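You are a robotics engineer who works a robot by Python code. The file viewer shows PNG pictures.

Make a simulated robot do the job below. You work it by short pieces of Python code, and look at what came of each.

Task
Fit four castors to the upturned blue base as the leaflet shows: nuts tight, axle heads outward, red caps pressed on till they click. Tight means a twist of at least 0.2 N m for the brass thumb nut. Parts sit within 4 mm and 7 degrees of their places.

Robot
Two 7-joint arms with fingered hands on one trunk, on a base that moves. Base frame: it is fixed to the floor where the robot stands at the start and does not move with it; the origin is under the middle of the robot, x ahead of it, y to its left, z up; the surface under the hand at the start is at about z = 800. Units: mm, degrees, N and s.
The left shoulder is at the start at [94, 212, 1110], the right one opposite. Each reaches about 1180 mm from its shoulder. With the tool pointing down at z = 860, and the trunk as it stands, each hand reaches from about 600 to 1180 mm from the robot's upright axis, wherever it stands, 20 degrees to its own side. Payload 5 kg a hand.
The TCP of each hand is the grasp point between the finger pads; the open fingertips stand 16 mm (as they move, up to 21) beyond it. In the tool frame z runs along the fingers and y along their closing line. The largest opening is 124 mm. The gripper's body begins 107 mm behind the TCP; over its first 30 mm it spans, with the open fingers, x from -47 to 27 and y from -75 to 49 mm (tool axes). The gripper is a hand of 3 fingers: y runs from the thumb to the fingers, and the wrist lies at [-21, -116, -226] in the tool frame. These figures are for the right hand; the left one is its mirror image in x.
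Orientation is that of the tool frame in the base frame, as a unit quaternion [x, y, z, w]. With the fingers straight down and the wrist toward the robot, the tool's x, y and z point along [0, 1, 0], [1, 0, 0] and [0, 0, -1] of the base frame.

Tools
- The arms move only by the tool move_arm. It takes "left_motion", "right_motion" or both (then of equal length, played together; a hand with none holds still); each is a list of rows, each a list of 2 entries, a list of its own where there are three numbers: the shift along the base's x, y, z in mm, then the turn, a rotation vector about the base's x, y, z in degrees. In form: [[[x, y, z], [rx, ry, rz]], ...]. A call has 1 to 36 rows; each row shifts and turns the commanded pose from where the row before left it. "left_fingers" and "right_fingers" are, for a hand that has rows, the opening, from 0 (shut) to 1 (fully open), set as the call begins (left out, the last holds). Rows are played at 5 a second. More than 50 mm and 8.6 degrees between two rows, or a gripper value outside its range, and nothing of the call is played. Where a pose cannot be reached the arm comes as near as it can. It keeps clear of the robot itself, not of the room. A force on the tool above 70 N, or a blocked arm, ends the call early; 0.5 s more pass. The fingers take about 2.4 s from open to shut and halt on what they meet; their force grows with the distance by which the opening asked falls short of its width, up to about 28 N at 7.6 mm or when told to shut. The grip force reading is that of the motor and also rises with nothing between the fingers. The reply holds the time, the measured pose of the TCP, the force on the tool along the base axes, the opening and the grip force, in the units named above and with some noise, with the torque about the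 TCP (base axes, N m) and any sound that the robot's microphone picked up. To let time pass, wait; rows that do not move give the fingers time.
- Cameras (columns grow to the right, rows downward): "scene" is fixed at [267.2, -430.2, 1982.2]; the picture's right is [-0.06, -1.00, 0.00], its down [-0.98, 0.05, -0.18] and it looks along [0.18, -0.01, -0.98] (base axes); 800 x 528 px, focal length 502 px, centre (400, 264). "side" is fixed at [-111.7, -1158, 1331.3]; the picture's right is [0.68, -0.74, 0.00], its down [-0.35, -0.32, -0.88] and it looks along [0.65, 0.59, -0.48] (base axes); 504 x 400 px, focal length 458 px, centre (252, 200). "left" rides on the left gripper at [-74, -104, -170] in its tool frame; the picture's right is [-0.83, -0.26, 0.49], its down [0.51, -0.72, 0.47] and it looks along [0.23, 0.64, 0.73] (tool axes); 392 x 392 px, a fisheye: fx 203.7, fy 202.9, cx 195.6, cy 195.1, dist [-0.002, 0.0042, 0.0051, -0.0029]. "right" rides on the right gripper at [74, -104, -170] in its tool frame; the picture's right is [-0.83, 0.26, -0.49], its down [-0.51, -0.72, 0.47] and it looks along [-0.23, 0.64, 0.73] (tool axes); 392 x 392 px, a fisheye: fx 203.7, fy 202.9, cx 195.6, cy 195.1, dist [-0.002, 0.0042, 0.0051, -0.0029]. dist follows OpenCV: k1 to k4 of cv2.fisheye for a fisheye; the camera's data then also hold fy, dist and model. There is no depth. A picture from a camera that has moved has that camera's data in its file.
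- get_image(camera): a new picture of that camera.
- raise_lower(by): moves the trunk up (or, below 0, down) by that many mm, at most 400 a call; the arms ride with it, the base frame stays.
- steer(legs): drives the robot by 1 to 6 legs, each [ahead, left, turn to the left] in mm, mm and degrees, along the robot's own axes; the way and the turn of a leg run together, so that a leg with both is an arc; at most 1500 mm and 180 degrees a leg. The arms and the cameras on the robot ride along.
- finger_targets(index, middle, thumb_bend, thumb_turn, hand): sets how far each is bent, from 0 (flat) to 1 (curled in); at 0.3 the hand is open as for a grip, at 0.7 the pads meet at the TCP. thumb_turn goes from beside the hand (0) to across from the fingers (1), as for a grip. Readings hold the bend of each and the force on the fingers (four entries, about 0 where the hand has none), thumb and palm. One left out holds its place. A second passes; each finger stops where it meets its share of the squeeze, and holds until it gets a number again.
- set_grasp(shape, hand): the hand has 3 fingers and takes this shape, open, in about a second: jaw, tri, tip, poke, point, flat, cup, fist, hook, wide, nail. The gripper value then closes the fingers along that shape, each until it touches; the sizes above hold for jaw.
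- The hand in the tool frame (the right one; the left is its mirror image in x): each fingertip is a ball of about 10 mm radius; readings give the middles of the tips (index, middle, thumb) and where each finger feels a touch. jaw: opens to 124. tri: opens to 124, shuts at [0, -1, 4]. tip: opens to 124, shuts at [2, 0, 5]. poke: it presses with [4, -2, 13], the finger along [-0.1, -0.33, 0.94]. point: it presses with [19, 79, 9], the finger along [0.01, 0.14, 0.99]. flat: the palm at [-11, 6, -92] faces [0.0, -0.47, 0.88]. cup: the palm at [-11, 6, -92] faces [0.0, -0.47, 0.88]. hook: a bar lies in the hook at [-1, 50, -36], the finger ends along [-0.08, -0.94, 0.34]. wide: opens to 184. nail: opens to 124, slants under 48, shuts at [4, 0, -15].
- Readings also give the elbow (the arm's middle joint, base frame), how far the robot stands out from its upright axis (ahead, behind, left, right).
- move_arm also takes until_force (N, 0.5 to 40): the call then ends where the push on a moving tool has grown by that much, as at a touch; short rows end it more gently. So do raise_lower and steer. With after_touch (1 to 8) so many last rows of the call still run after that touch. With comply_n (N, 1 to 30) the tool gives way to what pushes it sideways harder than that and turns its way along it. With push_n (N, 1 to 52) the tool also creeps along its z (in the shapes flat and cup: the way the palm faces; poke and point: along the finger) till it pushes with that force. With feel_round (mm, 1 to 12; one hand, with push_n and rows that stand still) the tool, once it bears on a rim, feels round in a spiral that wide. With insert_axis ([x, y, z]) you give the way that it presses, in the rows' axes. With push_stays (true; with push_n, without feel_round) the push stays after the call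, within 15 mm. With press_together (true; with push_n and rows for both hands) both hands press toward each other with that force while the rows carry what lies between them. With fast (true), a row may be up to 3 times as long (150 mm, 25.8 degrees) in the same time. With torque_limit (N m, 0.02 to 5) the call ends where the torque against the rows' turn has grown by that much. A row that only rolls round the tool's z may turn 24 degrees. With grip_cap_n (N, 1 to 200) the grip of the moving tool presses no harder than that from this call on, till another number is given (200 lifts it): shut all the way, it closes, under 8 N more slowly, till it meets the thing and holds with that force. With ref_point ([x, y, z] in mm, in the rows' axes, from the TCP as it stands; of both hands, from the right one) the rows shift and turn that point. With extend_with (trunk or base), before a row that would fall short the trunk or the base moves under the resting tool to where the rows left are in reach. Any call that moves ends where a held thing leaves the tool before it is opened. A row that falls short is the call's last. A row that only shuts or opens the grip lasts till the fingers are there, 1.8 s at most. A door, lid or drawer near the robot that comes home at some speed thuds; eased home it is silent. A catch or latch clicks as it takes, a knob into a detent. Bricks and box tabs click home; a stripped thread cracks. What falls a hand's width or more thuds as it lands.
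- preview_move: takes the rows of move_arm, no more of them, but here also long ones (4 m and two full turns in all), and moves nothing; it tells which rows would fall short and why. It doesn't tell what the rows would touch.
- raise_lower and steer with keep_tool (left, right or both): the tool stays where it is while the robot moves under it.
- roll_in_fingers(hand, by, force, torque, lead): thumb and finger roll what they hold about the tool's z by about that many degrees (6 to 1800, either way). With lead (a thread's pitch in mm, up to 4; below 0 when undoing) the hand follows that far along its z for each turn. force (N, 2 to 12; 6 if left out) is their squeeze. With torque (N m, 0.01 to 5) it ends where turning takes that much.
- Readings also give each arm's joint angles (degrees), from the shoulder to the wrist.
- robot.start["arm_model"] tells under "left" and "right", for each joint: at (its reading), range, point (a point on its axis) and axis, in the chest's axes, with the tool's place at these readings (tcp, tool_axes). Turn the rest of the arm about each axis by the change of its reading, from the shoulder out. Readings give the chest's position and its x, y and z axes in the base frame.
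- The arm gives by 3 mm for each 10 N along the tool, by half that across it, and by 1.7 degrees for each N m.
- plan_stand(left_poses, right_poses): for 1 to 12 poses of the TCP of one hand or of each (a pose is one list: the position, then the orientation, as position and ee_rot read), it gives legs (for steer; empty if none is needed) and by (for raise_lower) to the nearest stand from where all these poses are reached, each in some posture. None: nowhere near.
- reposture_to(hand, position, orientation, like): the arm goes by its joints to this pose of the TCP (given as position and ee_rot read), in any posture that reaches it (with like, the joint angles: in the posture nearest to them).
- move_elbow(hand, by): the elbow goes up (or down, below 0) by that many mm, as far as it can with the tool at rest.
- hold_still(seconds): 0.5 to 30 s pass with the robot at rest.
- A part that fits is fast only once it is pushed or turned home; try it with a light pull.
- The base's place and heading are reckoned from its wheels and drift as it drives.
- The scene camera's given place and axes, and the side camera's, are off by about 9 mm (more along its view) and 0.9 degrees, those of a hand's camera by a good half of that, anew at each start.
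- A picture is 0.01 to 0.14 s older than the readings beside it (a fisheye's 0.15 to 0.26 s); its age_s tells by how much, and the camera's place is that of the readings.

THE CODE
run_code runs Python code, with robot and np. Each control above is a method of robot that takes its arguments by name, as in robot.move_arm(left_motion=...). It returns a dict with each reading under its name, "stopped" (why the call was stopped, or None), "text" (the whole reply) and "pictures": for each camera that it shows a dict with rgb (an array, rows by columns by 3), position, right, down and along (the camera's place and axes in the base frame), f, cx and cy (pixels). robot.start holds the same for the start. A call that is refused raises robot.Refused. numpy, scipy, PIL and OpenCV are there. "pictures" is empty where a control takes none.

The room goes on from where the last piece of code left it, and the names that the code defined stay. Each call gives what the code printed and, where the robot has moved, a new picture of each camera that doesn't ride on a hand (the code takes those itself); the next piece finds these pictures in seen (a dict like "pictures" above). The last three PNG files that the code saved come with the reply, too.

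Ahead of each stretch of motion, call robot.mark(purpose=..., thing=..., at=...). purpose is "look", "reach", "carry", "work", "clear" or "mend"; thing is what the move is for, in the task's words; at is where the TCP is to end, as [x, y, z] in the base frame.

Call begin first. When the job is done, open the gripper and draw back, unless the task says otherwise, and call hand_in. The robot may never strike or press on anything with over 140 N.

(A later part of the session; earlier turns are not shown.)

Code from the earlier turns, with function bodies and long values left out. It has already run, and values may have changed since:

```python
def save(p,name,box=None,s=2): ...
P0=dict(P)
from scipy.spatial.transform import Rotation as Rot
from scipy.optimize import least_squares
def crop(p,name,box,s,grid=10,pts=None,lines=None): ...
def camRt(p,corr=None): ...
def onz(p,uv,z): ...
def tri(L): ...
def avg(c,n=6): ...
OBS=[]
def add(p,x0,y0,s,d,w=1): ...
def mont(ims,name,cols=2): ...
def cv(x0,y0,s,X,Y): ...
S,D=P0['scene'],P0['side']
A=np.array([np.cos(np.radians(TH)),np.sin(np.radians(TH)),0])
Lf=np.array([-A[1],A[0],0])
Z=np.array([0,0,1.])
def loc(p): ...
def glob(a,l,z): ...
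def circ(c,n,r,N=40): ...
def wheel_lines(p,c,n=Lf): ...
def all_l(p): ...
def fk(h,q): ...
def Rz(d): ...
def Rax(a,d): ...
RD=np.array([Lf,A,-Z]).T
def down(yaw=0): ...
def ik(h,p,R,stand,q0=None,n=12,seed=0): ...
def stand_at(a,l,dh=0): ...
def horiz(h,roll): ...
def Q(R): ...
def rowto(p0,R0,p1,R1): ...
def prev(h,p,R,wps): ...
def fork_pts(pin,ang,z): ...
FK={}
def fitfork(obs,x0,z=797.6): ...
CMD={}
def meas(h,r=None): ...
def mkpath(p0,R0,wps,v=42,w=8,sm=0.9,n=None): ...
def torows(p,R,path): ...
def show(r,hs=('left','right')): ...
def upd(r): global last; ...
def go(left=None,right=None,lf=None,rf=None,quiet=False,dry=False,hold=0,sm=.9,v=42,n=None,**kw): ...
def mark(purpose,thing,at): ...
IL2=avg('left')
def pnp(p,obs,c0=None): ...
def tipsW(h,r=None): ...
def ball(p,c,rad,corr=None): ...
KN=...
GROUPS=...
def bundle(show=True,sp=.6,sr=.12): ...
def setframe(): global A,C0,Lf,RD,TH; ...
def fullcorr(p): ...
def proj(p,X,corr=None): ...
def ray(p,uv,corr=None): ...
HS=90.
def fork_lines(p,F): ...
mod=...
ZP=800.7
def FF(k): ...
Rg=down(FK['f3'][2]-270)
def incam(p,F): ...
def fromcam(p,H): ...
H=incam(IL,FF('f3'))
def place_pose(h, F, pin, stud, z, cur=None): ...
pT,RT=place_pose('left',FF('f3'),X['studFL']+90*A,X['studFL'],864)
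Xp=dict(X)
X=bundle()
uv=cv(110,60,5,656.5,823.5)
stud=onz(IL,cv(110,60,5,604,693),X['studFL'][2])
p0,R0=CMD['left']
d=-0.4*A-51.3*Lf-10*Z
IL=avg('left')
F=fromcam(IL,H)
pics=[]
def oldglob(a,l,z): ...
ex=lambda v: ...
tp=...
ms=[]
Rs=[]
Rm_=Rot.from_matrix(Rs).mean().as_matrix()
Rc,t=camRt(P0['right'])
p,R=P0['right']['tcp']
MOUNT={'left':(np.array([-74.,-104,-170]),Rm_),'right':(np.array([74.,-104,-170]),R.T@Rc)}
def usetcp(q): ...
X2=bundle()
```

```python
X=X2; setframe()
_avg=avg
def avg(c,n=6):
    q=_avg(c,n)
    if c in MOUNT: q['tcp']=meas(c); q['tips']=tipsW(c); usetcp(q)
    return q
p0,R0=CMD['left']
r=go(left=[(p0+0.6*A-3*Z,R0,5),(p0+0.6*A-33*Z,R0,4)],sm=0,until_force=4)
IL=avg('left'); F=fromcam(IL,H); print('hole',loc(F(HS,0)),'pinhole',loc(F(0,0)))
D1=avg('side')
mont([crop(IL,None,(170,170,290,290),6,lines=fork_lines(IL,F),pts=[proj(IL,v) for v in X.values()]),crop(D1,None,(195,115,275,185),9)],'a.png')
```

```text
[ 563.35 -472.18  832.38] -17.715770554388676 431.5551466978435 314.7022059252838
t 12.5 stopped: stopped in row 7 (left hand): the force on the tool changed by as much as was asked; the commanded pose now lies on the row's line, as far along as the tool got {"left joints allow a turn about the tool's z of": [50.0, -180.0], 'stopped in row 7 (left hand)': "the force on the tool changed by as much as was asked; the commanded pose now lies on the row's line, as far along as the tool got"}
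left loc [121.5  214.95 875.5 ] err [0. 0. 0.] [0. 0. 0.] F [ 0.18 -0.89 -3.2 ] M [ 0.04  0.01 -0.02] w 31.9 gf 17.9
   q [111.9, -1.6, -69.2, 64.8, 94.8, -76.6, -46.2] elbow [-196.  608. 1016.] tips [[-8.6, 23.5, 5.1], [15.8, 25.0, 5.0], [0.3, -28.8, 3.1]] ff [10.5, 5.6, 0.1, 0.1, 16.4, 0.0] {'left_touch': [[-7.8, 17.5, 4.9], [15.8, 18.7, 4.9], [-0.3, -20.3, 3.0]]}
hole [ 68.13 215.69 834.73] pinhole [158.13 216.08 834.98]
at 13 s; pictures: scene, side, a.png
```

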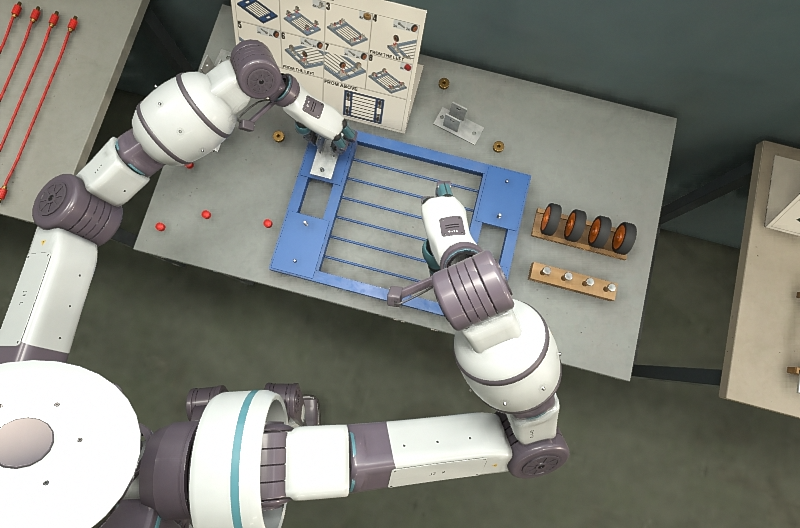

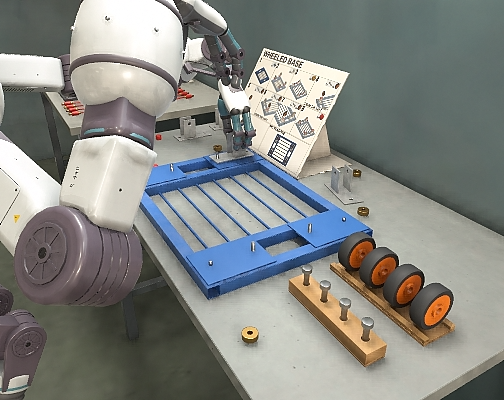

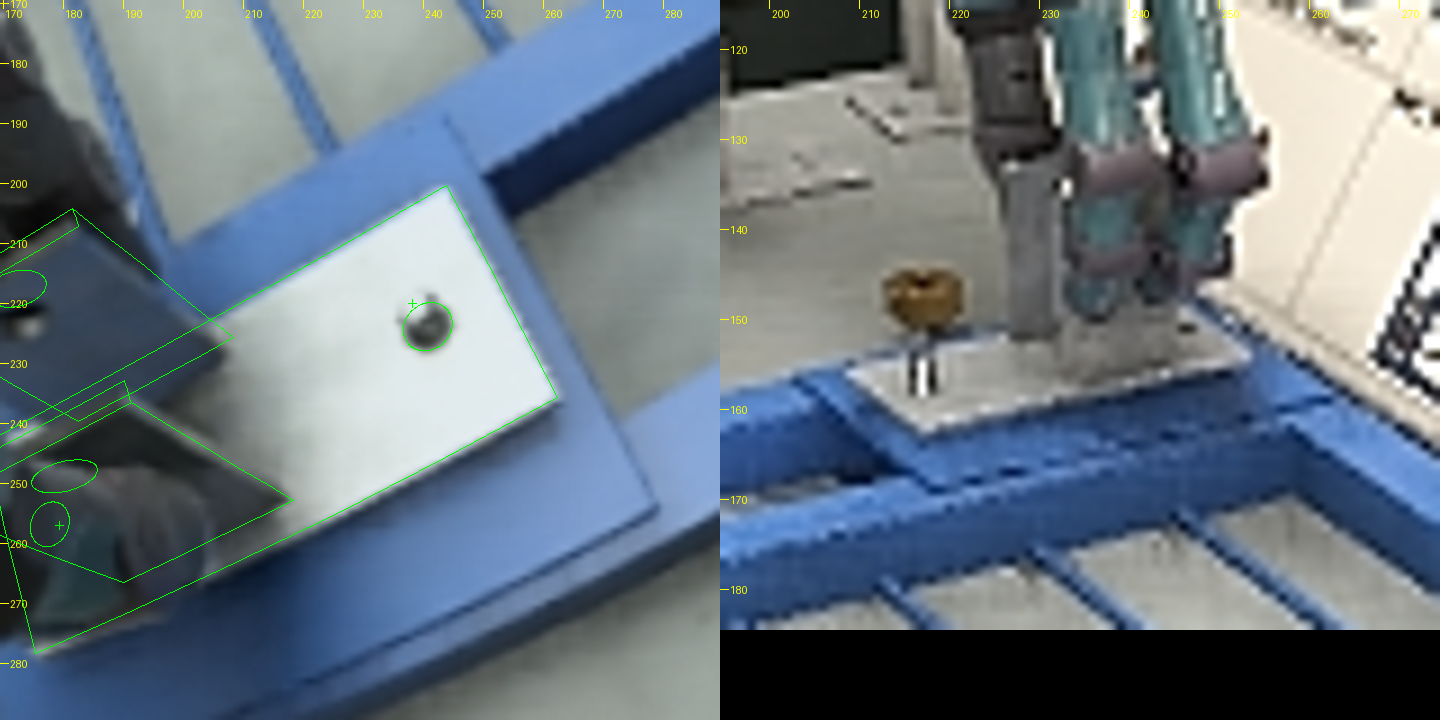

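```python
from scipy.ndimage import map_coordinates, gaussian_filter
def edgefit(p,curves,x0,prior,rng=(2.5,1.5,1.0),minc=4,chan=None):
    # curves(x) -> list of (Nx3 arrays); samples are moved to the strongest edge along the normal
    im=p['rgb'].astype(float); im=im if chan is None else chan(im)[...,None]
    x=np.array(x0,float)
    for R_ in rng:
        tg=[];ns=[];ws=[]
        for c in curves(x):
            uv=proj(p,c); t=np.gradient(uv,axis=0); t/=np.linalg.norm(t,axis=1)[:,None]; n=np.c_[-t[:,1],t[:,0]]
            s=np.arange(-R_-.5,R_+.51,.1); pts=uv[:,None]+n[:,None]*s[None,:,None]
            pr=np.stack([map_coordinates(im[...,k],[pts[...,1],pts[...,0]],order=3,mode='nearest') for k in range(im.shape[2])],-1)
            g=np.linalg.norm(pr[:,10:]-pr[:,:-10],axis=-1); sm_=s[5:-5]; j=g.argmax(1); m=g.max(1)
            ok=(j>0)&(j<len(sm_)-1)&(m>minc)
            tg.append(uv+n*sm_[j][:,None]); ns.append(n); ws.append(ok*np.minimum(m/20,1))
        tg,ns,ws=map(np.concatenate,(tg,ns,ws))
        f=lambda y: np.r_[((proj(p,np.concatenate(curves(y)))-tg)*ns).sum(1)*ws/.3,(y-x0)/np.array(prior)]
        s=least_squares(f,x,loss='cauchy'); x=s.x
    rr=s.fun[:len(ws)][ws>0]*.3/ws[ws>0]
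    return x,(int((ws>0).sum()),len(ws),round(float(np.median(np.abs(rr))),2)),tg[ws>0]
def seg(a,b,n=12): return np.linspace(a,b,n)
def moveF(F,x):
    o=F(32.7,0,36); M=np.array([F(1,0,0)-F(0,0,0),F(0,1,0)-F(0,0,0),F(0,0,1)-F(0,0,0)]).T; dR=M@ex(x[3:6])@M.T
    return lambda a,b,c=0: o+M@x[:3]+dR@(F(a,b,c)-o)
def studend(F): return [seg(F(62,26),F(103,26),20),seg(F(106,23),F(106,-23),20),seg(F(103,-26),F(62,-26),20)]
for q in [pics[2],pics[3],pics[4],IL]:
    F=fromcam(q,H)
    x,st,tg=edgefit(q,lambda x:studend(moveF(F,x)),np.zeros(6),[2,2,.3,.2,.2,2]); G=moveF(F,x); print(x,st,loc(G(90,0)),loc(G(0,0)))
print(loc(X['pinFL']),loc(X['studFL']))
S1=avg('scene')
mont([crop(IL,None,(190,190,280,280),7,lines=fork_lines(IL,G),pts=tg),crop(D1,None,(225,135,260,170),18,lines=fork_lines(D1,G),pts=[proj(D1,X['pinFL'])]),crop(S1,None,(300,120,350,185),9,lines=fork_lines(S1,G))],'a.png',3)
```

```text
[-0.1  -0.53  0.05  0.86 -0.03 -0.  ] (60, 60, 0.1) [-110.72  372.83  800.55] [-22.84 392.26 800.64]
[-0.44 -1.86  0.04  0.92  0.02 -0.04] (60, 60, 0.1) [ 68.08 267.93 863.37] [158.08 267.96 863.8 ]
[-0.45 -1.73  0.05  0.92  0.01 -0.14] (60, 60, 0.1) [ 67.33 216.64 853.34] [157.32 216.67 853.77]
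[ 0.13 -1.36  0.05  0.92 -0.06  0.39] (60, 60, 0.11) [ 67.96 216.09 834.85] [157.96 217.09 835.01]
[157.51 216.02 832.25] [ 67.23 216.01 846.6 ]
at 13 s; pictures: a.png
```

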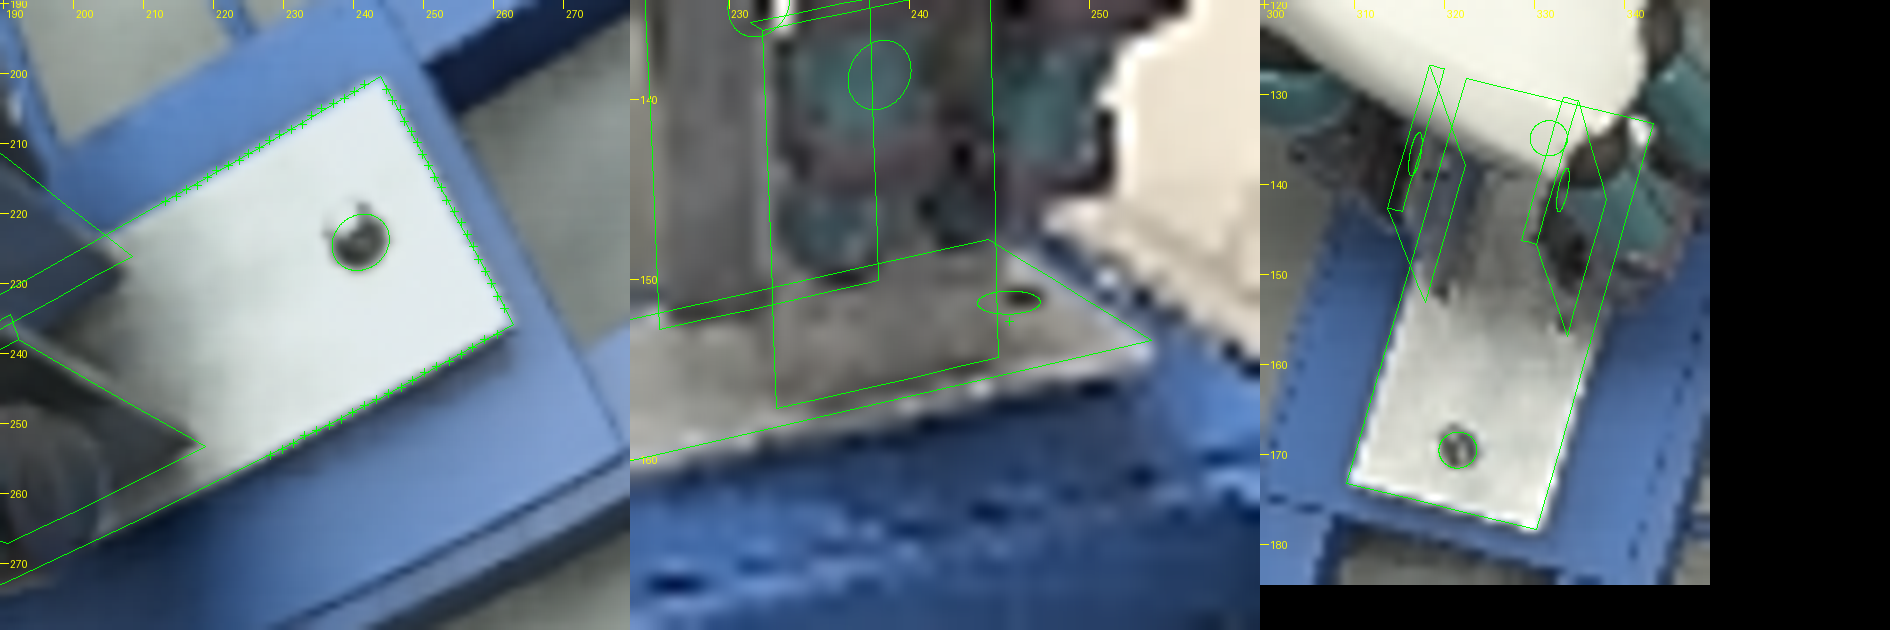

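```python
p0,R0=CMD['left']
r=go(left=[(p0-0.3*A-12*Z,R0,2.5)],sm=0,until_force=6)
IL=avg('left'); F=fromcam(IL,H)
x,st,tg=edgefit(IL,lambda x:studend(moveF(F,x)),np.zeros(6),[2,2,.3,.2,.2,2]); G=moveF(F,x); print(x,st,loc(G(90,0)),loc(G(0,0)))
D1=avg('side')
mont([crop(IL,None,(170,170,290,290),5,lines=fork_lines(IL,G),pts=[proj(IL,v) for v in X.values()]),crop(D1,None,(195,115,275,185),8)],'a.png')
```

```text
t 14.0 stopped: stopped in row 5 (left hand): the force on the tool changed by as much as was asked; the commanded pose now lies on the row's line, as far along as the tool got {"left joints allow a turn about the tool's z of": [50.0, -180.0], 'stopped in row 5 (left hand)': "the force on the tool changed by as much as was asked; the commanded pose now lies on the row's line, as far along as the tool got"}
left loc [120.9  214.86 870.5 ] err [0. 0. 0.] [0. 0. 0.] F [ 0.54  0.28 -1.4 ] M [-0.04 -0.02  0.  ] w 31.9 gf 18.4
   q [111.5, -1.5, -69.1, 64.9, 94.5, -76.5, -46.4] elbow [-196.  610. 1008.] tips [[-8.6, 23.5, 5.1], [15.8, 25.0, 5.0], [0.3, -28.8, 3.1]] ff [11.3, 5.7, 0.0, 0.0, 17.3, 0.1] {'left_touch': [[-8.2, 16.4, 5.3], [16.0, 17.9, 5.1], [0.0, -21.0, 3.6]]}
[-0.37 -1.21  0.05  0.88 -0.04 -0.01] (60, 60, 0.1) [ 67.87 216.26 829.83] [157.87 216.65 830.02]
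at 14 s; pictures: scene, side, a.png
```

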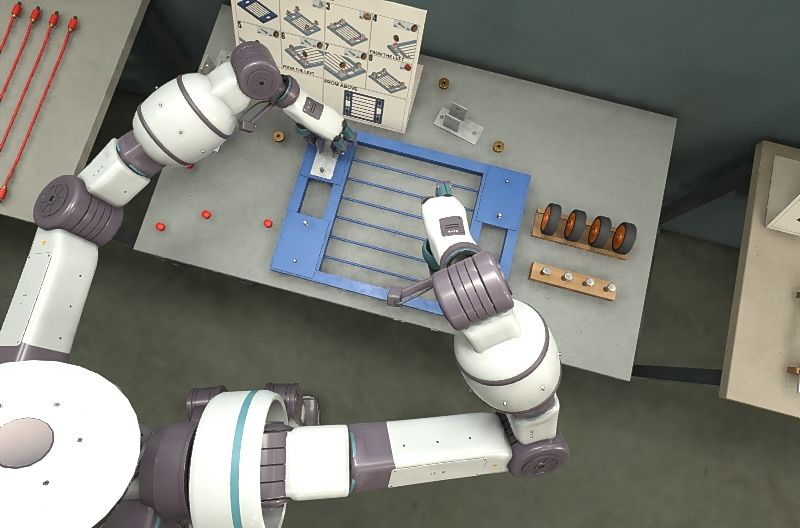

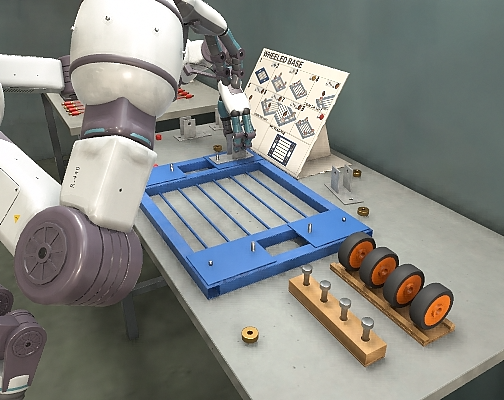

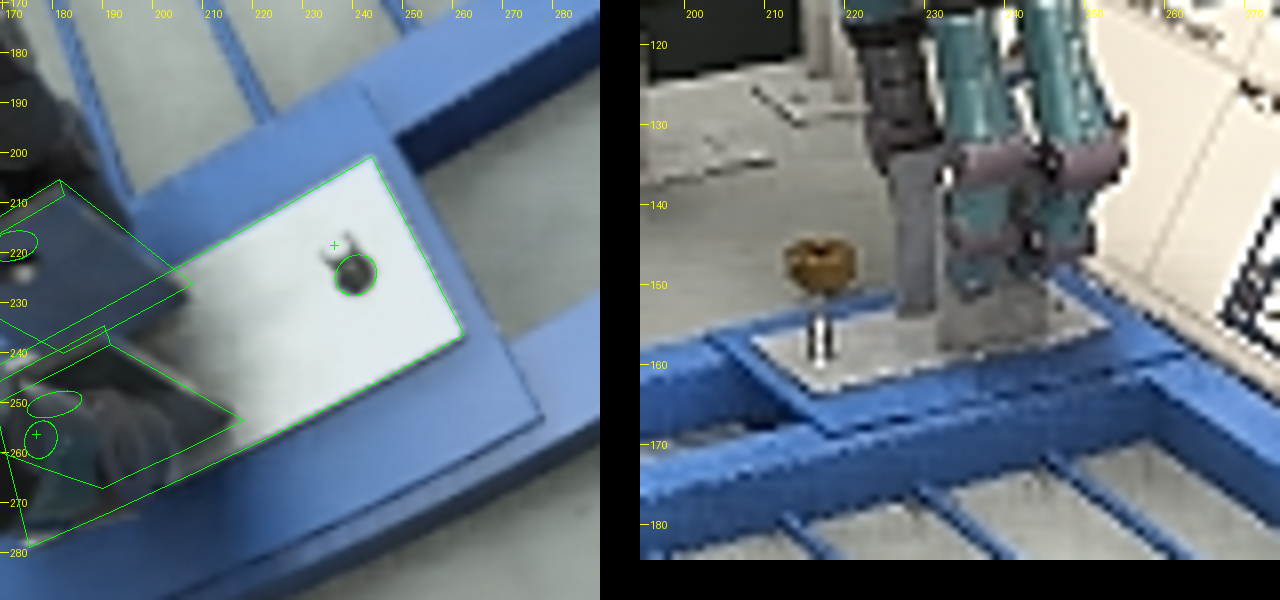

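```python
mark('work','castor fork',CMD['left'][0])
r=go(left=[CMD['left']],hold=4,push_n=8)
IL=avg('left'); F=fromcam(IL,H)
x,st,tg=edgefit(IL,lambda x:studend(moveF(F,x)),np.zeros(6),[2,2,.3,.2,.2,2]); G=moveF(F,x); print(x,st,loc(G(90,0)),loc(G(0,0)))
D1=avg('side')
mont([crop(IL,None,(190,170,300,290),6),crop(pics[3],None,(200,165,310,285),6)],'a.png')
```

```text
t 15.2 stopped: None {"left joints allow a turn about the tool's z of": [50.0, -180.0]}
left loc [120.8  214.83 870.2 ] err [0. 0. 0.] [0. 0. 0.] F [-0.25  0.13  3.5 ] M [-0.01  0.01  0.01] w 31.9 gf 18.3
   q [111.4, -1.6, -69.0, 64.9, 94.4, -76.5, -46.5] elbow [-194.  605. 1013.] tips [[-8.6, 23.5, 5.1], [15.8, 25.0, 5.0], [0.3, -28.8, 3.1]] ff [11.5, 5.8, 0.0, 0.1, 17.9, 0.0] {'left_mean force': [0.36, 0.34, 3.43], 'left_touch': [[-8.2, 17.0, 4.0], [15.6, 17.5, 5.2], [-0.4, -20.9, 3.1]]}
[-0.47 -1.35  0.04  1.41 -0.04 -0.  ] (60, 60, 0.1) [ 67.97 216.08 829.39] [157.97 216.29 829.79]
at 15 s; pictures: scene, side, a.png
```

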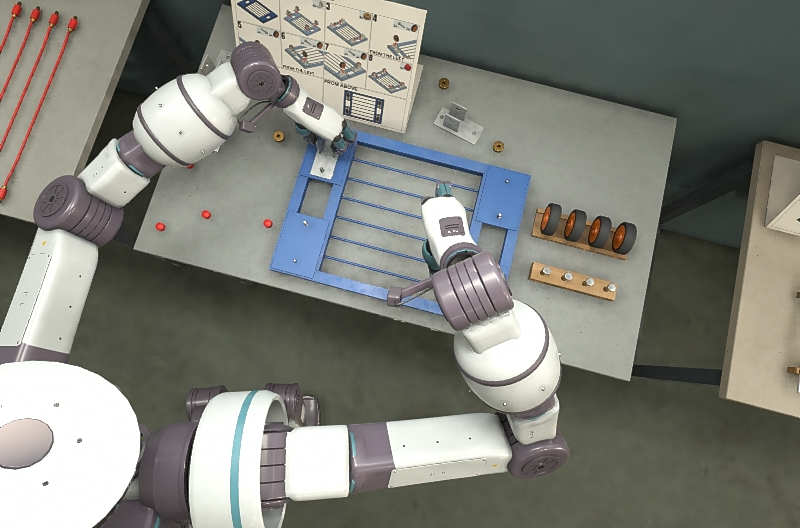

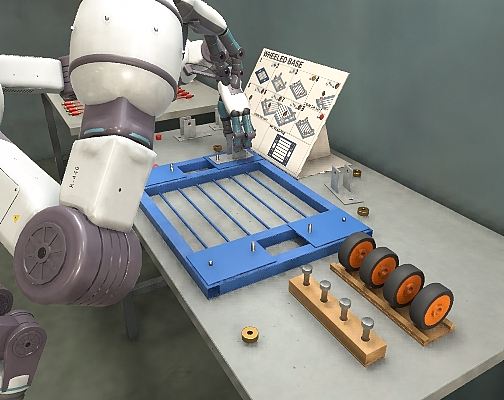

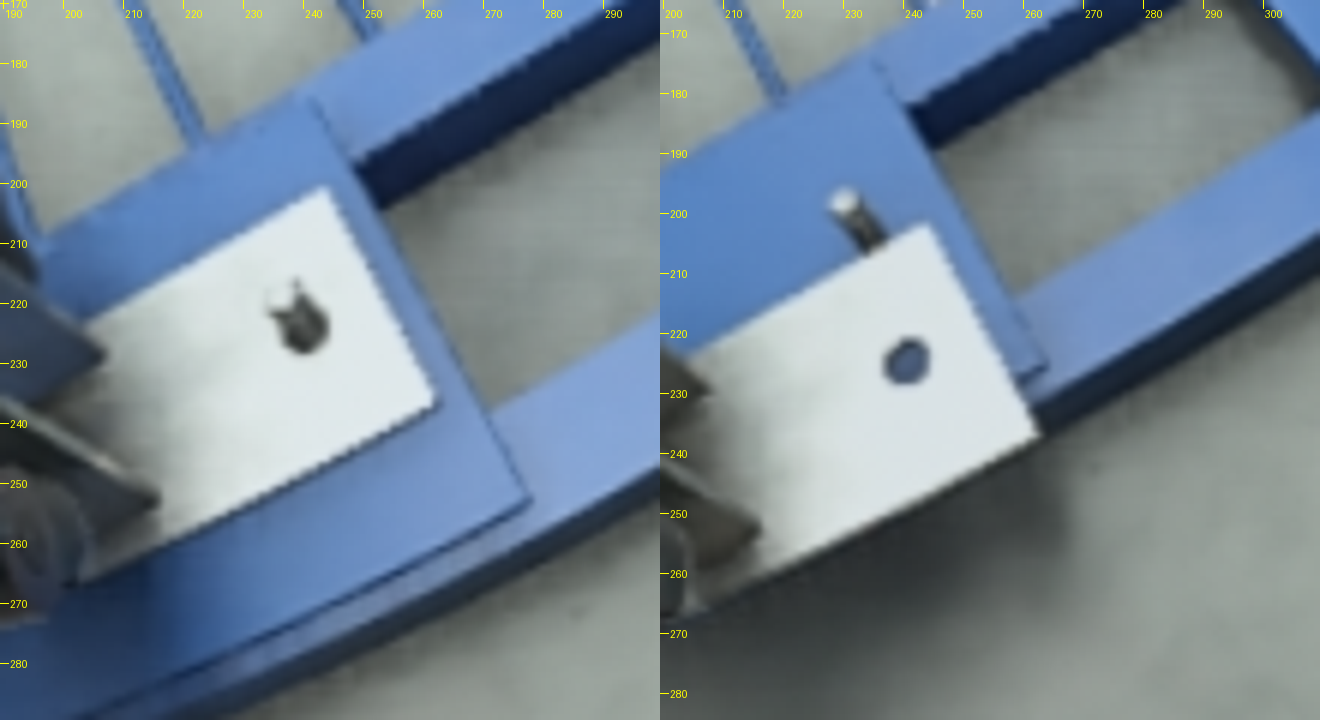

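```python
def go(left=None,right=None,lf=None,rf=None,quiet=False,dry=False,hold=0,pre=0,sm=.9,v=42,n=None,**kw):
    W={h:w for h,w in(('left',left),('right',right)) if w is not None}
    paths={h:mkpath(*CMD[h],w,sm=sm,v=v,n=n) for h,w in W.items()}; N=max(len(p) for p in paths.values())
    paths={h:mkpath(*CMD[h],w,sm=sm,v=v,n=N) for h,w in W.items()}
    paths={h:[CMD[h]]*pre+p+[p[-1]]*hold for h,p in paths.items()}; N+=hold+pre
    rows={h:torows(*CMD[h],paths[h]) for h in W}
    if dry:
        k=max(1,-(-N//36)); rr={h+'_motion':torows(*CMD[h],paths[h][::-1][::k][::-1]) for h in W}
        t=robot.preview_move(**rr)['text']; print(N,'rows;',[l for l in t.split('\n') if 'fingertips' not in l]); return 'every row is in reach' in t
    nch=-(-N//36); step=-(-N//nch)
    for i in range(0,N,step):
        a={h+'_motion':rows[h][i:i+step] for h in W}
        if lf is not None: a['left_fingers']=float(lf)
        if rf is not None: a['right_fingers']=float(rf)
        r=upd(robot.move_arm(**a,**kw))
        free=r['stopped'] or any(k in kw for k in('push_n','comply_n'))
        for h in W: CMD[h]=meas(h) if free else paths[h][min(i+step-1,N-1)]
        if r['stopped']: break
    if not quiet: show(r,tuple(W))
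    return r
def show(r,hs=('left','right')):
    st=r.get('stopped')
    print('t',r.get('time'),'STOP '+st[:150] if st else '',{k:v for k,v in r.items() if not k.startswith(('left_','right_','stopped')) and 'joints allow' not in k and k not in('text','pictures','time','trunk travel left (down, up)','robot x, y, heading','stands out','chest position','chest axes')})
    B=np.array([A,Lf,Z])
    for h in hs:
        p,R=meas(h,r); Fm=r.get(h+'_mean force',r[h+'_ft_force'])
        print(h,'loc',loc(p).round(1),'err',(B@(p-CMD[h][0])).round(1),np.degrees(B@Rot.from_matrix(R@CMD[h][1].T).as_rotvec()).round(1),'F',(B@np.array(Fm)).round(1),'M',B@np.array(r[h+'_moment']),'w',r[h+'_gripper_width'],'gf',r[h+'_finger_force'])
        print('   q',[int(round(x)) for x in r[h+'_joint angles']],'elb',loc(np.array(r[h+'_elbow'])).round(),'tips',r[h+'_fingertips'],*(['ff',r[h+'_finger forces'],'touch',r[h+'_touch']] if h+'_touch' in r else []))
ZF=829.6
FKT={'FL':G}
for k in ('f2','f4'): FK[k],e=fitfork([(o[0],mod[k][o[1]],o[2]) for o in OBS if o[1] in mod[k]],FK[k],ZP)
FK['f1'],e=fitfork([(S,(0,0),cv(130,20,5,420,342)),(S,(90,0),cv(130,20,5,490,185)),(S,(-11,26),cv(130,20,5,366,346)),(S,(-11,-26),cv(130,20,5,461,377)),(S,(106,26),cv(130,20,5,457,146)),(IL2,(0,0),cv(50,300,5,255,224))],FK['f1'],ZP); print(FK['f1'],e)
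R1=Rz(FK['f1'][2])@Rax(Lf,-20)@down(-90); g1=FF('f1')(32.7,0,40)-3*R1[:,0]; pre1=g1-62*R1[:,2]+2*Lf
R4=down(FK['f4'][2]+90); g4=FF('f4')(32.7,0,41)+3*R4[:,0]; pre4=g4+62*Z
p0,R0=CMD['left']; print(loc(pre1),loc(pre4))
Lw=[(p0+70*Z-10*A,R0,25),(glob(130,420,955),Rax(Lf,-10)@down(-92)),(glob(165,545,935),R1),(pre1,R1,25)]
Rw=[(glob(190,-70,990),Rz(-5)@RD),(pre4,R4,30)]
if go(left=Lw,right=Rw,dry=True):
    mark('reach','castor forks',pre1)
    r=go(left=Lw,right=Rw,lf=.46,rf=.5,pre=3,hold=2)
    IL=avg('left'); IR=avg('right')
    crop(IL,'a.png',(100,120,340,330),5,lines=fork_lines(IL,FF('f1'))+fork_lines(IL,FF('f2')))
    crop(IR,'b.png',(0,0,392,392),3,grid=20,lines=fork_lines(IR,FF('f4')),pts=[proj(IR,v) for v in X.values()])
```

```text
[933.01 -19.56  -4.41] 0.7173540956245148
[223.04 544.98 897.93] [283.47 -54.33 903.7 ]
16 rows; ['every row is in reach']
t 21.7  {}
left loc [223.3 546.  892.7] err [ 0.2  1.  -5.2] [ 0.4  0.3 -0. ] F [ 0.   0.2 -0.6] M [-0.01 -0.    0.02] w 54.7 gf 0.1
   q [112, 16, -60, 56, 97, -80, -85] elb [-249.  746. 1022.] tips [[-8.3, 38.3, 4.6], [16.0, 38.0, 4.9], [1.0, -39.3, 4.0]]
right loc [283.5 -53.6 906.1] err [0.  0.7 2.4] [ 0.  -0.3  0.2] F [-0.3 -0.2  0.5] M [0.01 0.03 0.  ] w 61.6 gf 0.1
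   q [-12, 116, 32, 89, 76, -50, 60] elb [-216. -237. 1249.] tips [[9.0, 41.6, 5.5], [-15.3, 40.6, 5.3], [0.0, -42.0, 4.5]]
at 22 s; pictures: scene, side, a.png, b.png
```

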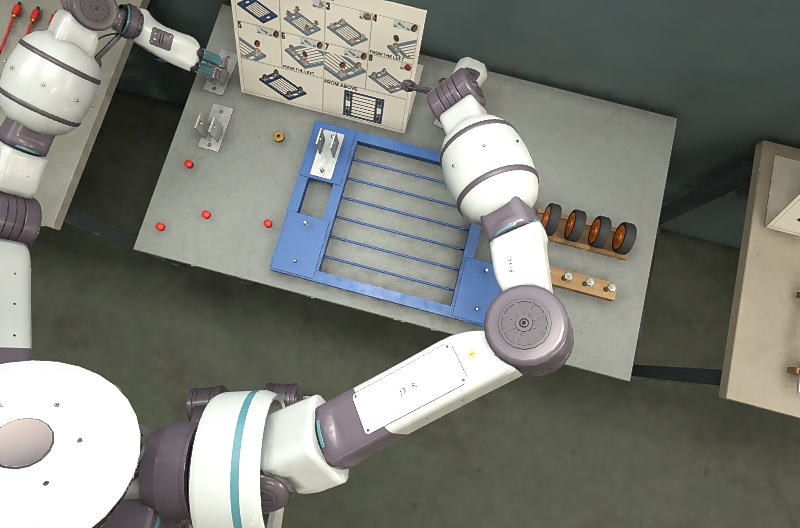

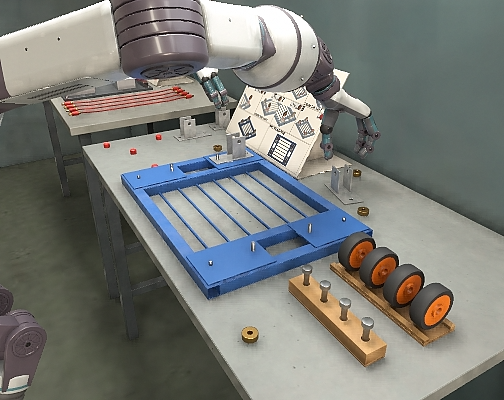

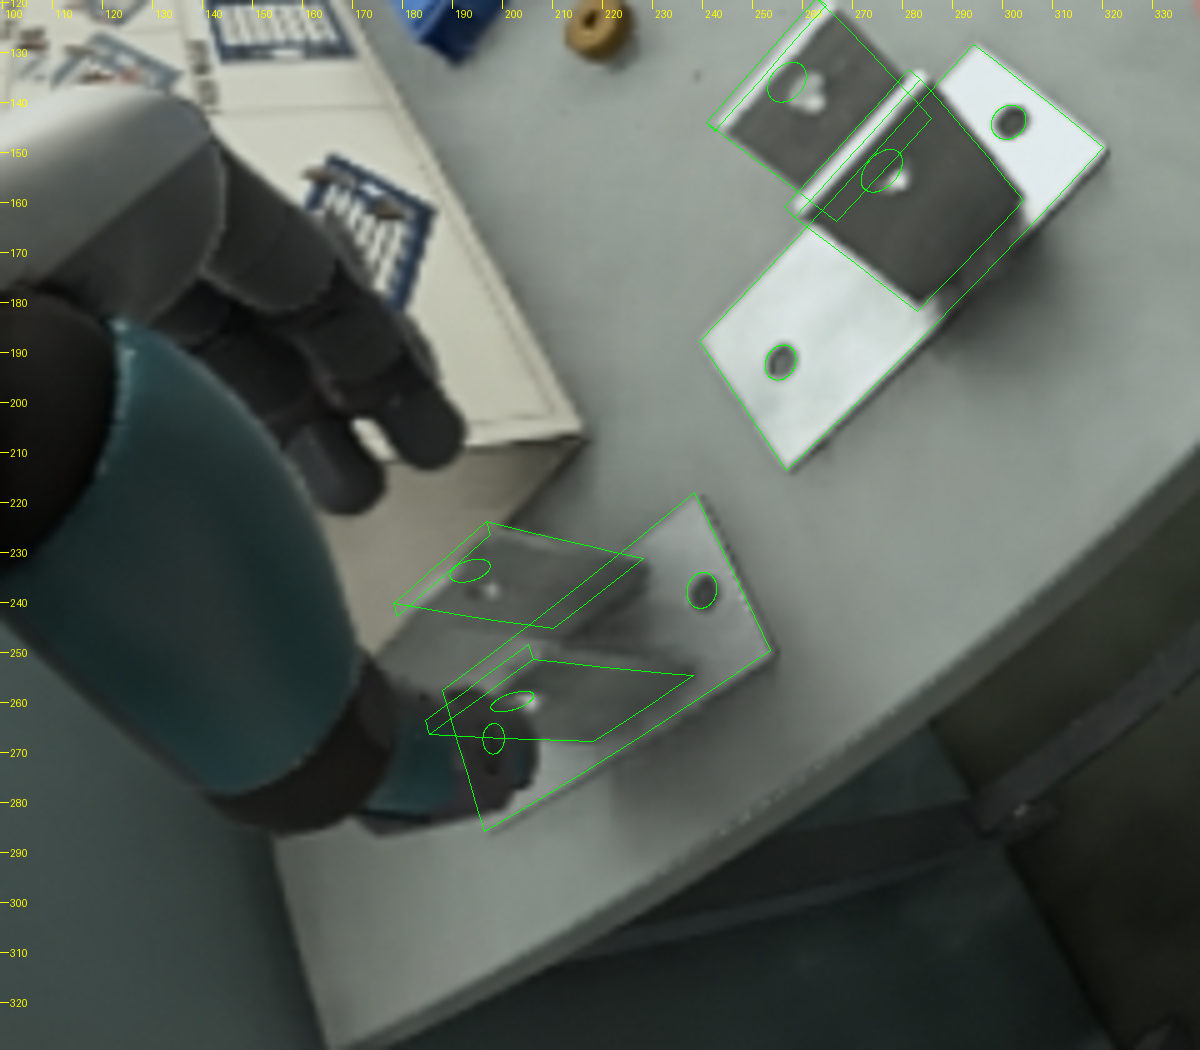

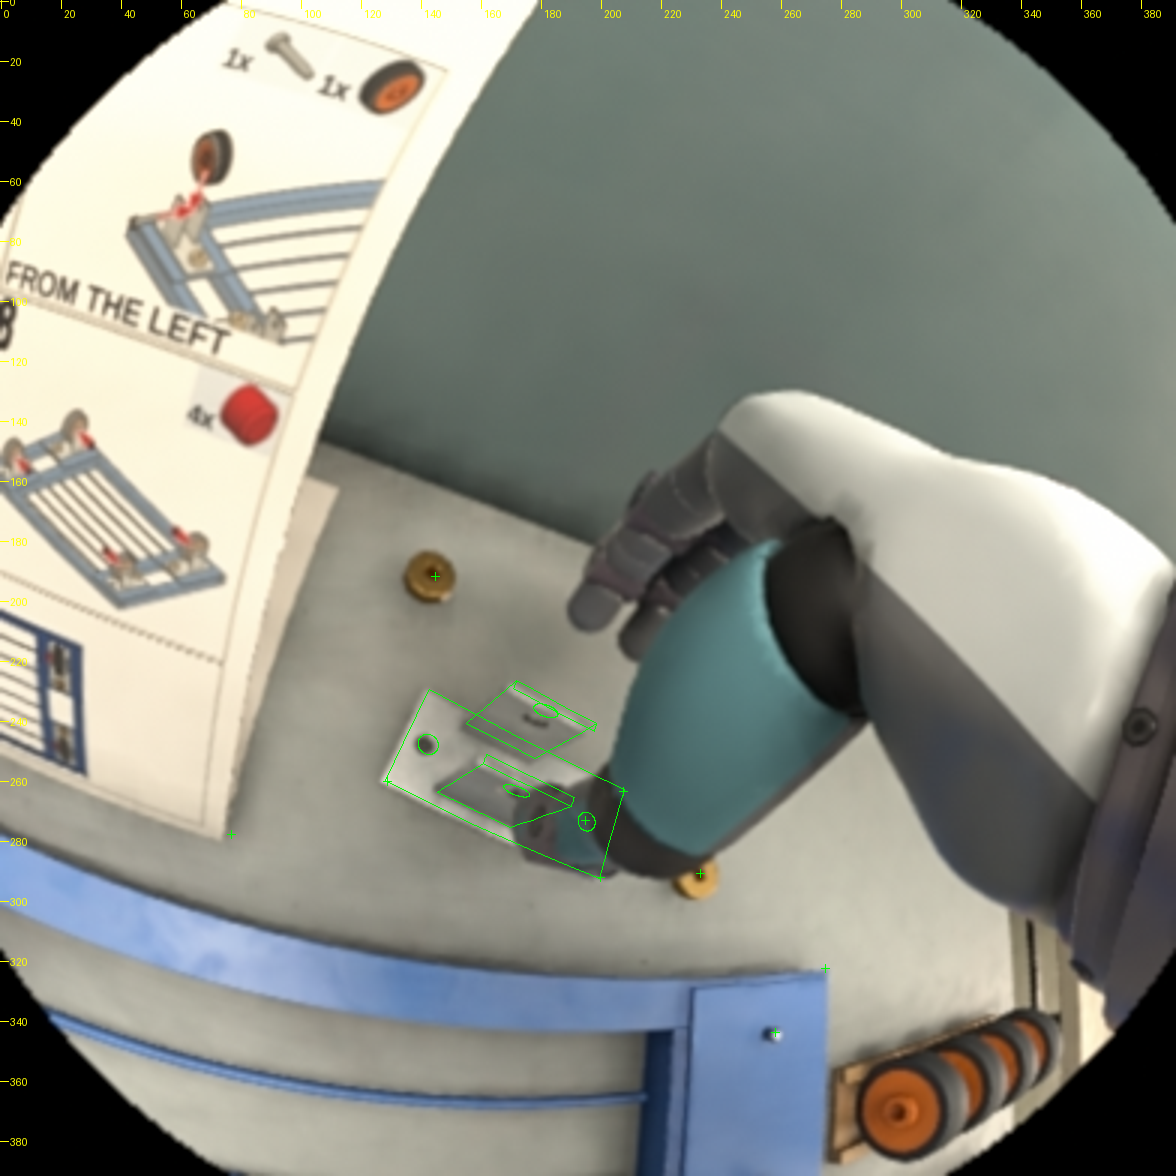

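```python
for h in('left','right'): CMD[h]=meas(h)
crop(IR,'a.png',(60,170,240,300),7,lines=[ball(IR,t,9) for t in IR['tips']])
crop(IR,'b.png',(200,275,360,392),7)
crop(IL,'c.png',(235,115,325,220),11)
```

```text
at 22 s; pictures: a.png, b.png, c.png
```

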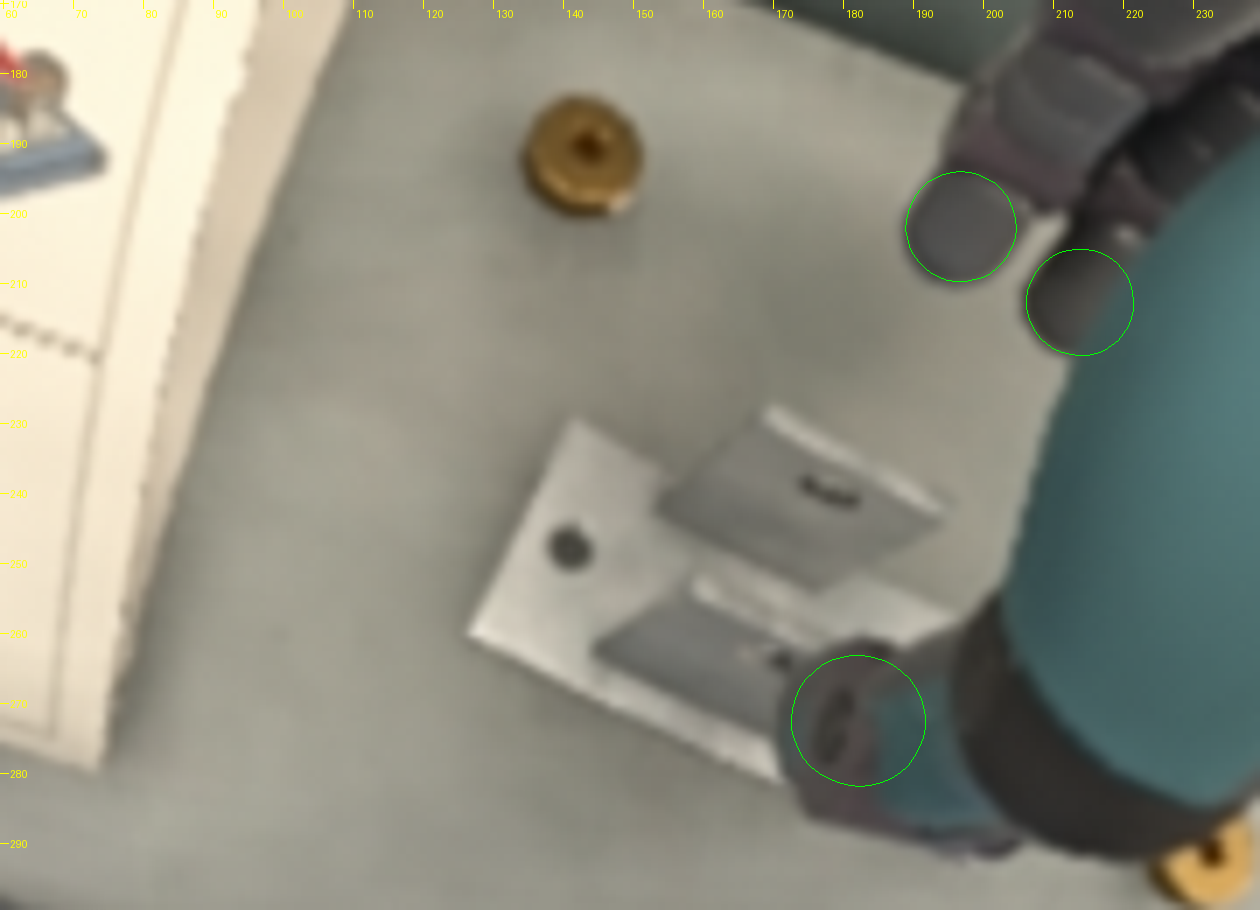

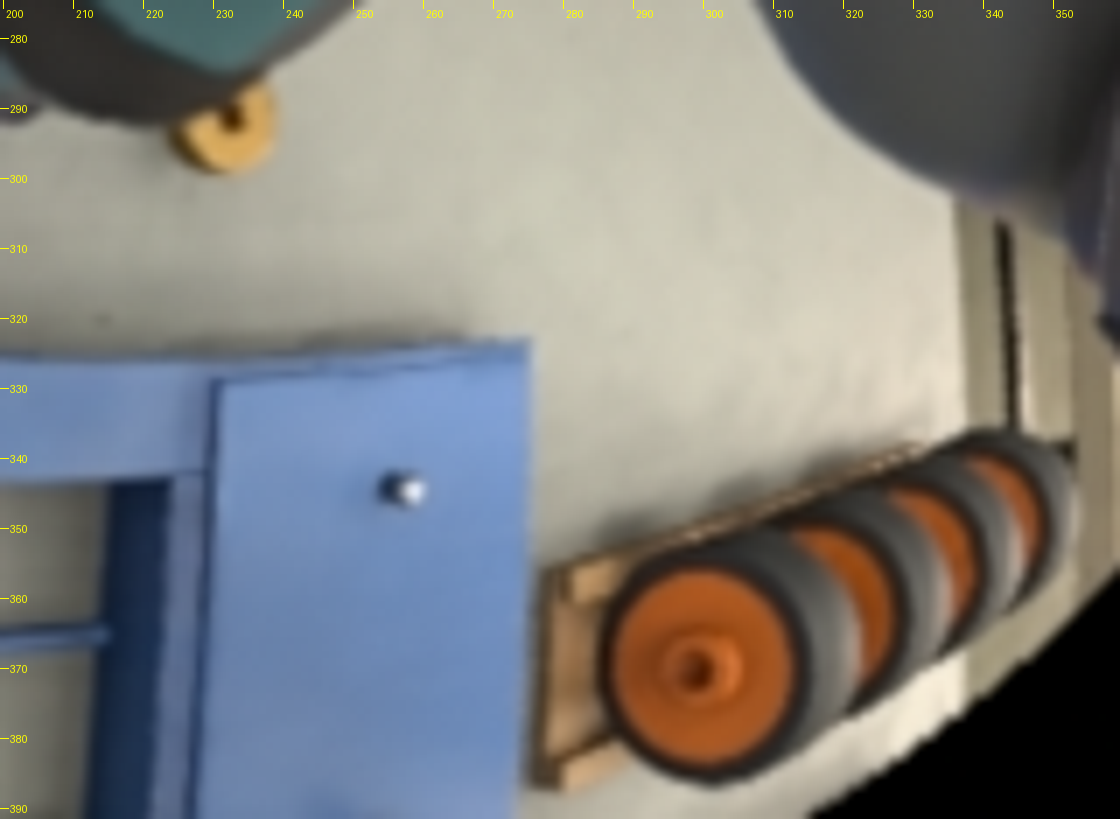

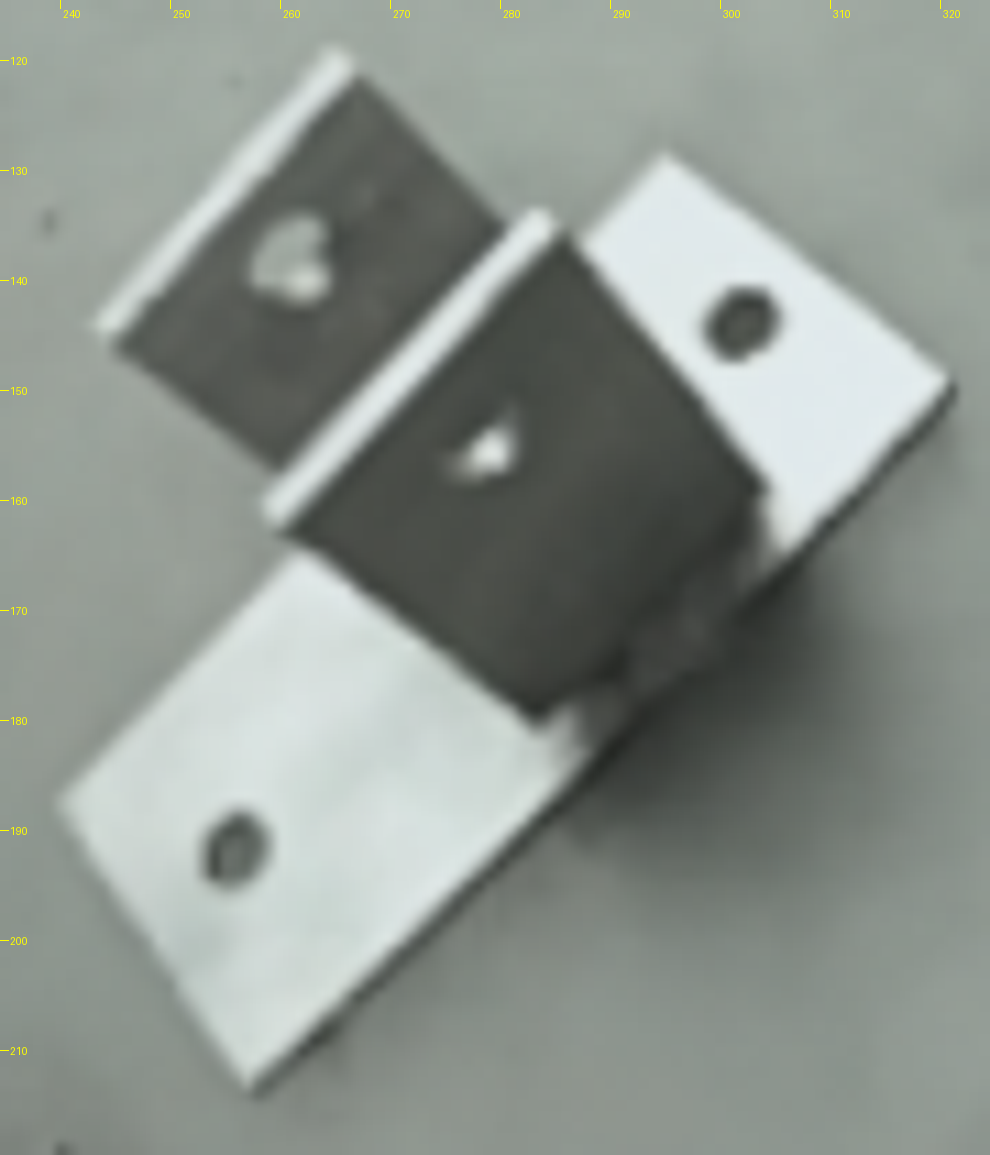

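```python
add(IR,60,170,7,dict(nutF=(588,147),f4p=(570,548),f4a=(466,634),f4d=(576,417),leafR=(103,770)))
add(IR,200,275,7,dict(nutR=(233,117),pinFR=(410,490),bFR=(530,341)))
add(S,428,94,11,dict(f4p=(153,252),f4d=(160,141)))
add(IL,235,115,11,dict(f2p=(741,323),f2s=(236,850),f2b=(665,150),f2a=(953,381),f2c=(58,802)))
add(IL,100,120,5,dict(f1p=(702,590),leafL=(586,432),nutL=(592,20)))
GROUPS[-1]+=['f4p','f4d']; mod['f4'].update(f4p=(0,0),f4d=(-11,26))
KN.append((IR,IR['tips'][0],cv(60,170,7,960,230),.7)); KN.append((IL,IL['tips'][0],cv(100,120,5,427,432),.7))
IL2['E_free']=True
for i,o in enumerate(OBS):
    if o[0] is IL2: OBS[i]=(o[0],o[1],o[2],o[3]*.4)
Xp=dict(X); X=bundle(sp=.4,sr=.08); setframe()
for k in ['studFL','studNL','studFR','pinFL','pinNL','pinFR','pinNR','nutL','nutF','nutR','f2p','f4p','f1p']: print(k,loc(X[k]),X[k]-Xp.get(k,X[k]))
ZP=np.mean([X[k][2] for k in GROUPS[-1] if k in X]); print(ZP)
for k in ('f2','f4'): FK[k],e=fitfork([(o[0],mod[k][o[1]],o[2]) for o in OBS if o[1] in mod[k] and o[0] in(IL,IR)] if False else [(o[0],mod[k][o[1]],o[2]) for o in OBS if o[1] in mod[k] and (o[0] is IL or o[0] is IR or o[0] is S)],FK[k],ZP); print(FK[k],e)
F=FF('f2')
def onface(p,uv,F,b):
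    t,d=ray(p,uv); o=F(0,b,0); n=F(0,1,0)-F(0,0,0); q=t+d*((o-t)@n)/(d@n); return np.array([(q-o)@(F(1,0,0)-F(0,0,0)),(q-o)@(F(0,0,1)-F(0,0,0))])
for nm,xy,b in [('top near',(560,232),19.2),('top far',(279,528),19.2),('bot near',(768,488),19.2),('bot far',(538,728),19.2),('hole',(483,443),19.2),('itop near',(356,70),-15.2),('itop far',(114,343),-15.2),('ihole',(291,257),-15.2)]:
    print(nm,onface(IL,cv(235,115,11,*xy),F,b))
```

```text
{'scene': array([ 3.04,  1.69, 10.09, -0.62,  0.78, -0.57]), 'side': array([ 2.2 , -1.29, 10.06,  0.42, -0.33,  0.21]), 'left': array([ 5.71,  0.59, -5.29, -0.22,  0.25, -0.23]), 'right': array([ 4.86,  0.76,  6.21, -0.51, -0.14, -0.07])}
[('left', array([ 0.22,  0.21,  0.41, -0.06,  0.06,  0.04])), ('right', array([ 0.14, -0.05, -0.22, -0.01,  0.01, -0.03])), ('left', array([-0.02, -0.28, -0.48,  0.02, -0.04, -0.12])), ('left', array([-0.14,  0.14,  0.01, -0.02, -0.01,  0.02])), ('left', array([ 0.13,  0.14, -0.12,  0.01,  0.05,  0.05])), ('left', array([-0.1 , -0.06,  0.08,  0.01, -0.02, -0.01])), ('right', array([-0.13,  0.11,  0.23, -0.01, -0.02,  0.03])), ('left', array([-0.16, -0.04,  0.02,  0.01, -0.03, -0.02]))]
KN [('left', array([ 0.1, -0.3])), ('left', array([2. , 1.4])), ('scene', array([-0.2, -0. ])), ('scene', array([ 0.1, -1.3])), ('right', array([0.1, 0.4])), ('right', array([-0.6, -0.5])), ('side', array([-0.1, -0.2])), ('side', array([0.1, 0.5])), ('right', array([ 0.3, -0.3])), ('left', array([ 0.1, -1.1]))]
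cost 55.02912315406762 450
[ 564.41 -471.14  833.51] -17.58036151920787 430.0919029484286 313.7582376089957
studFL [ 67.08 215.13 847.93] [0.21 0.56 1.33]
studNL [-67.09 215.08 847.78] [0.25 0.04 1.33]
studFR [  67.21 -214.33  847.32] [1.49 1.92 1.24]
pinFL [157.17 215.37 833.44] [0.16 1.03 1.19]
pinNL [-156.82  214.72  833.55] [ 0.63 -0.06  1.03]
pinFR [ 156.59 -214.99  833.54] [1.32 2.14 1.17]
pinNR [-156.94 -215.11  833.51] [2.13 1.06 1.11]
nutL [131.61 348.34 812.66] [0.11 0.68 0.99]
nutF [374.51  -8.65 812.85] [0.9  2.28 1.18]
nutR [ 246.55 -177.98  813.09] [0.9  2.39 1.24]
f2p [ 69.23 507.34 802.47] [-0.5   0.67  1.5 ]
f4p [289.17 -25.32 802.35] [0. 0. 0.]
f1p [214.1  542.42 802.76] [-1.29  0.76  1.53]
802.3495039446086
[783.43  -8.41  -0.53] 0.8090999009714608
[ 832.45 -582.54 -103.47] 0.4713959832604928
top near [12.33 59.32]
top far [51.5  60.22]
bot near [12.87  1.79]
bot far [51.44  1.61]
hole [32.18 46.18]
itop near [12.3  59.32]
itop far [51.28 59.22]
ihole [31.85 48.07]
at 22 s; pictures: none, as the robot has not moved
```

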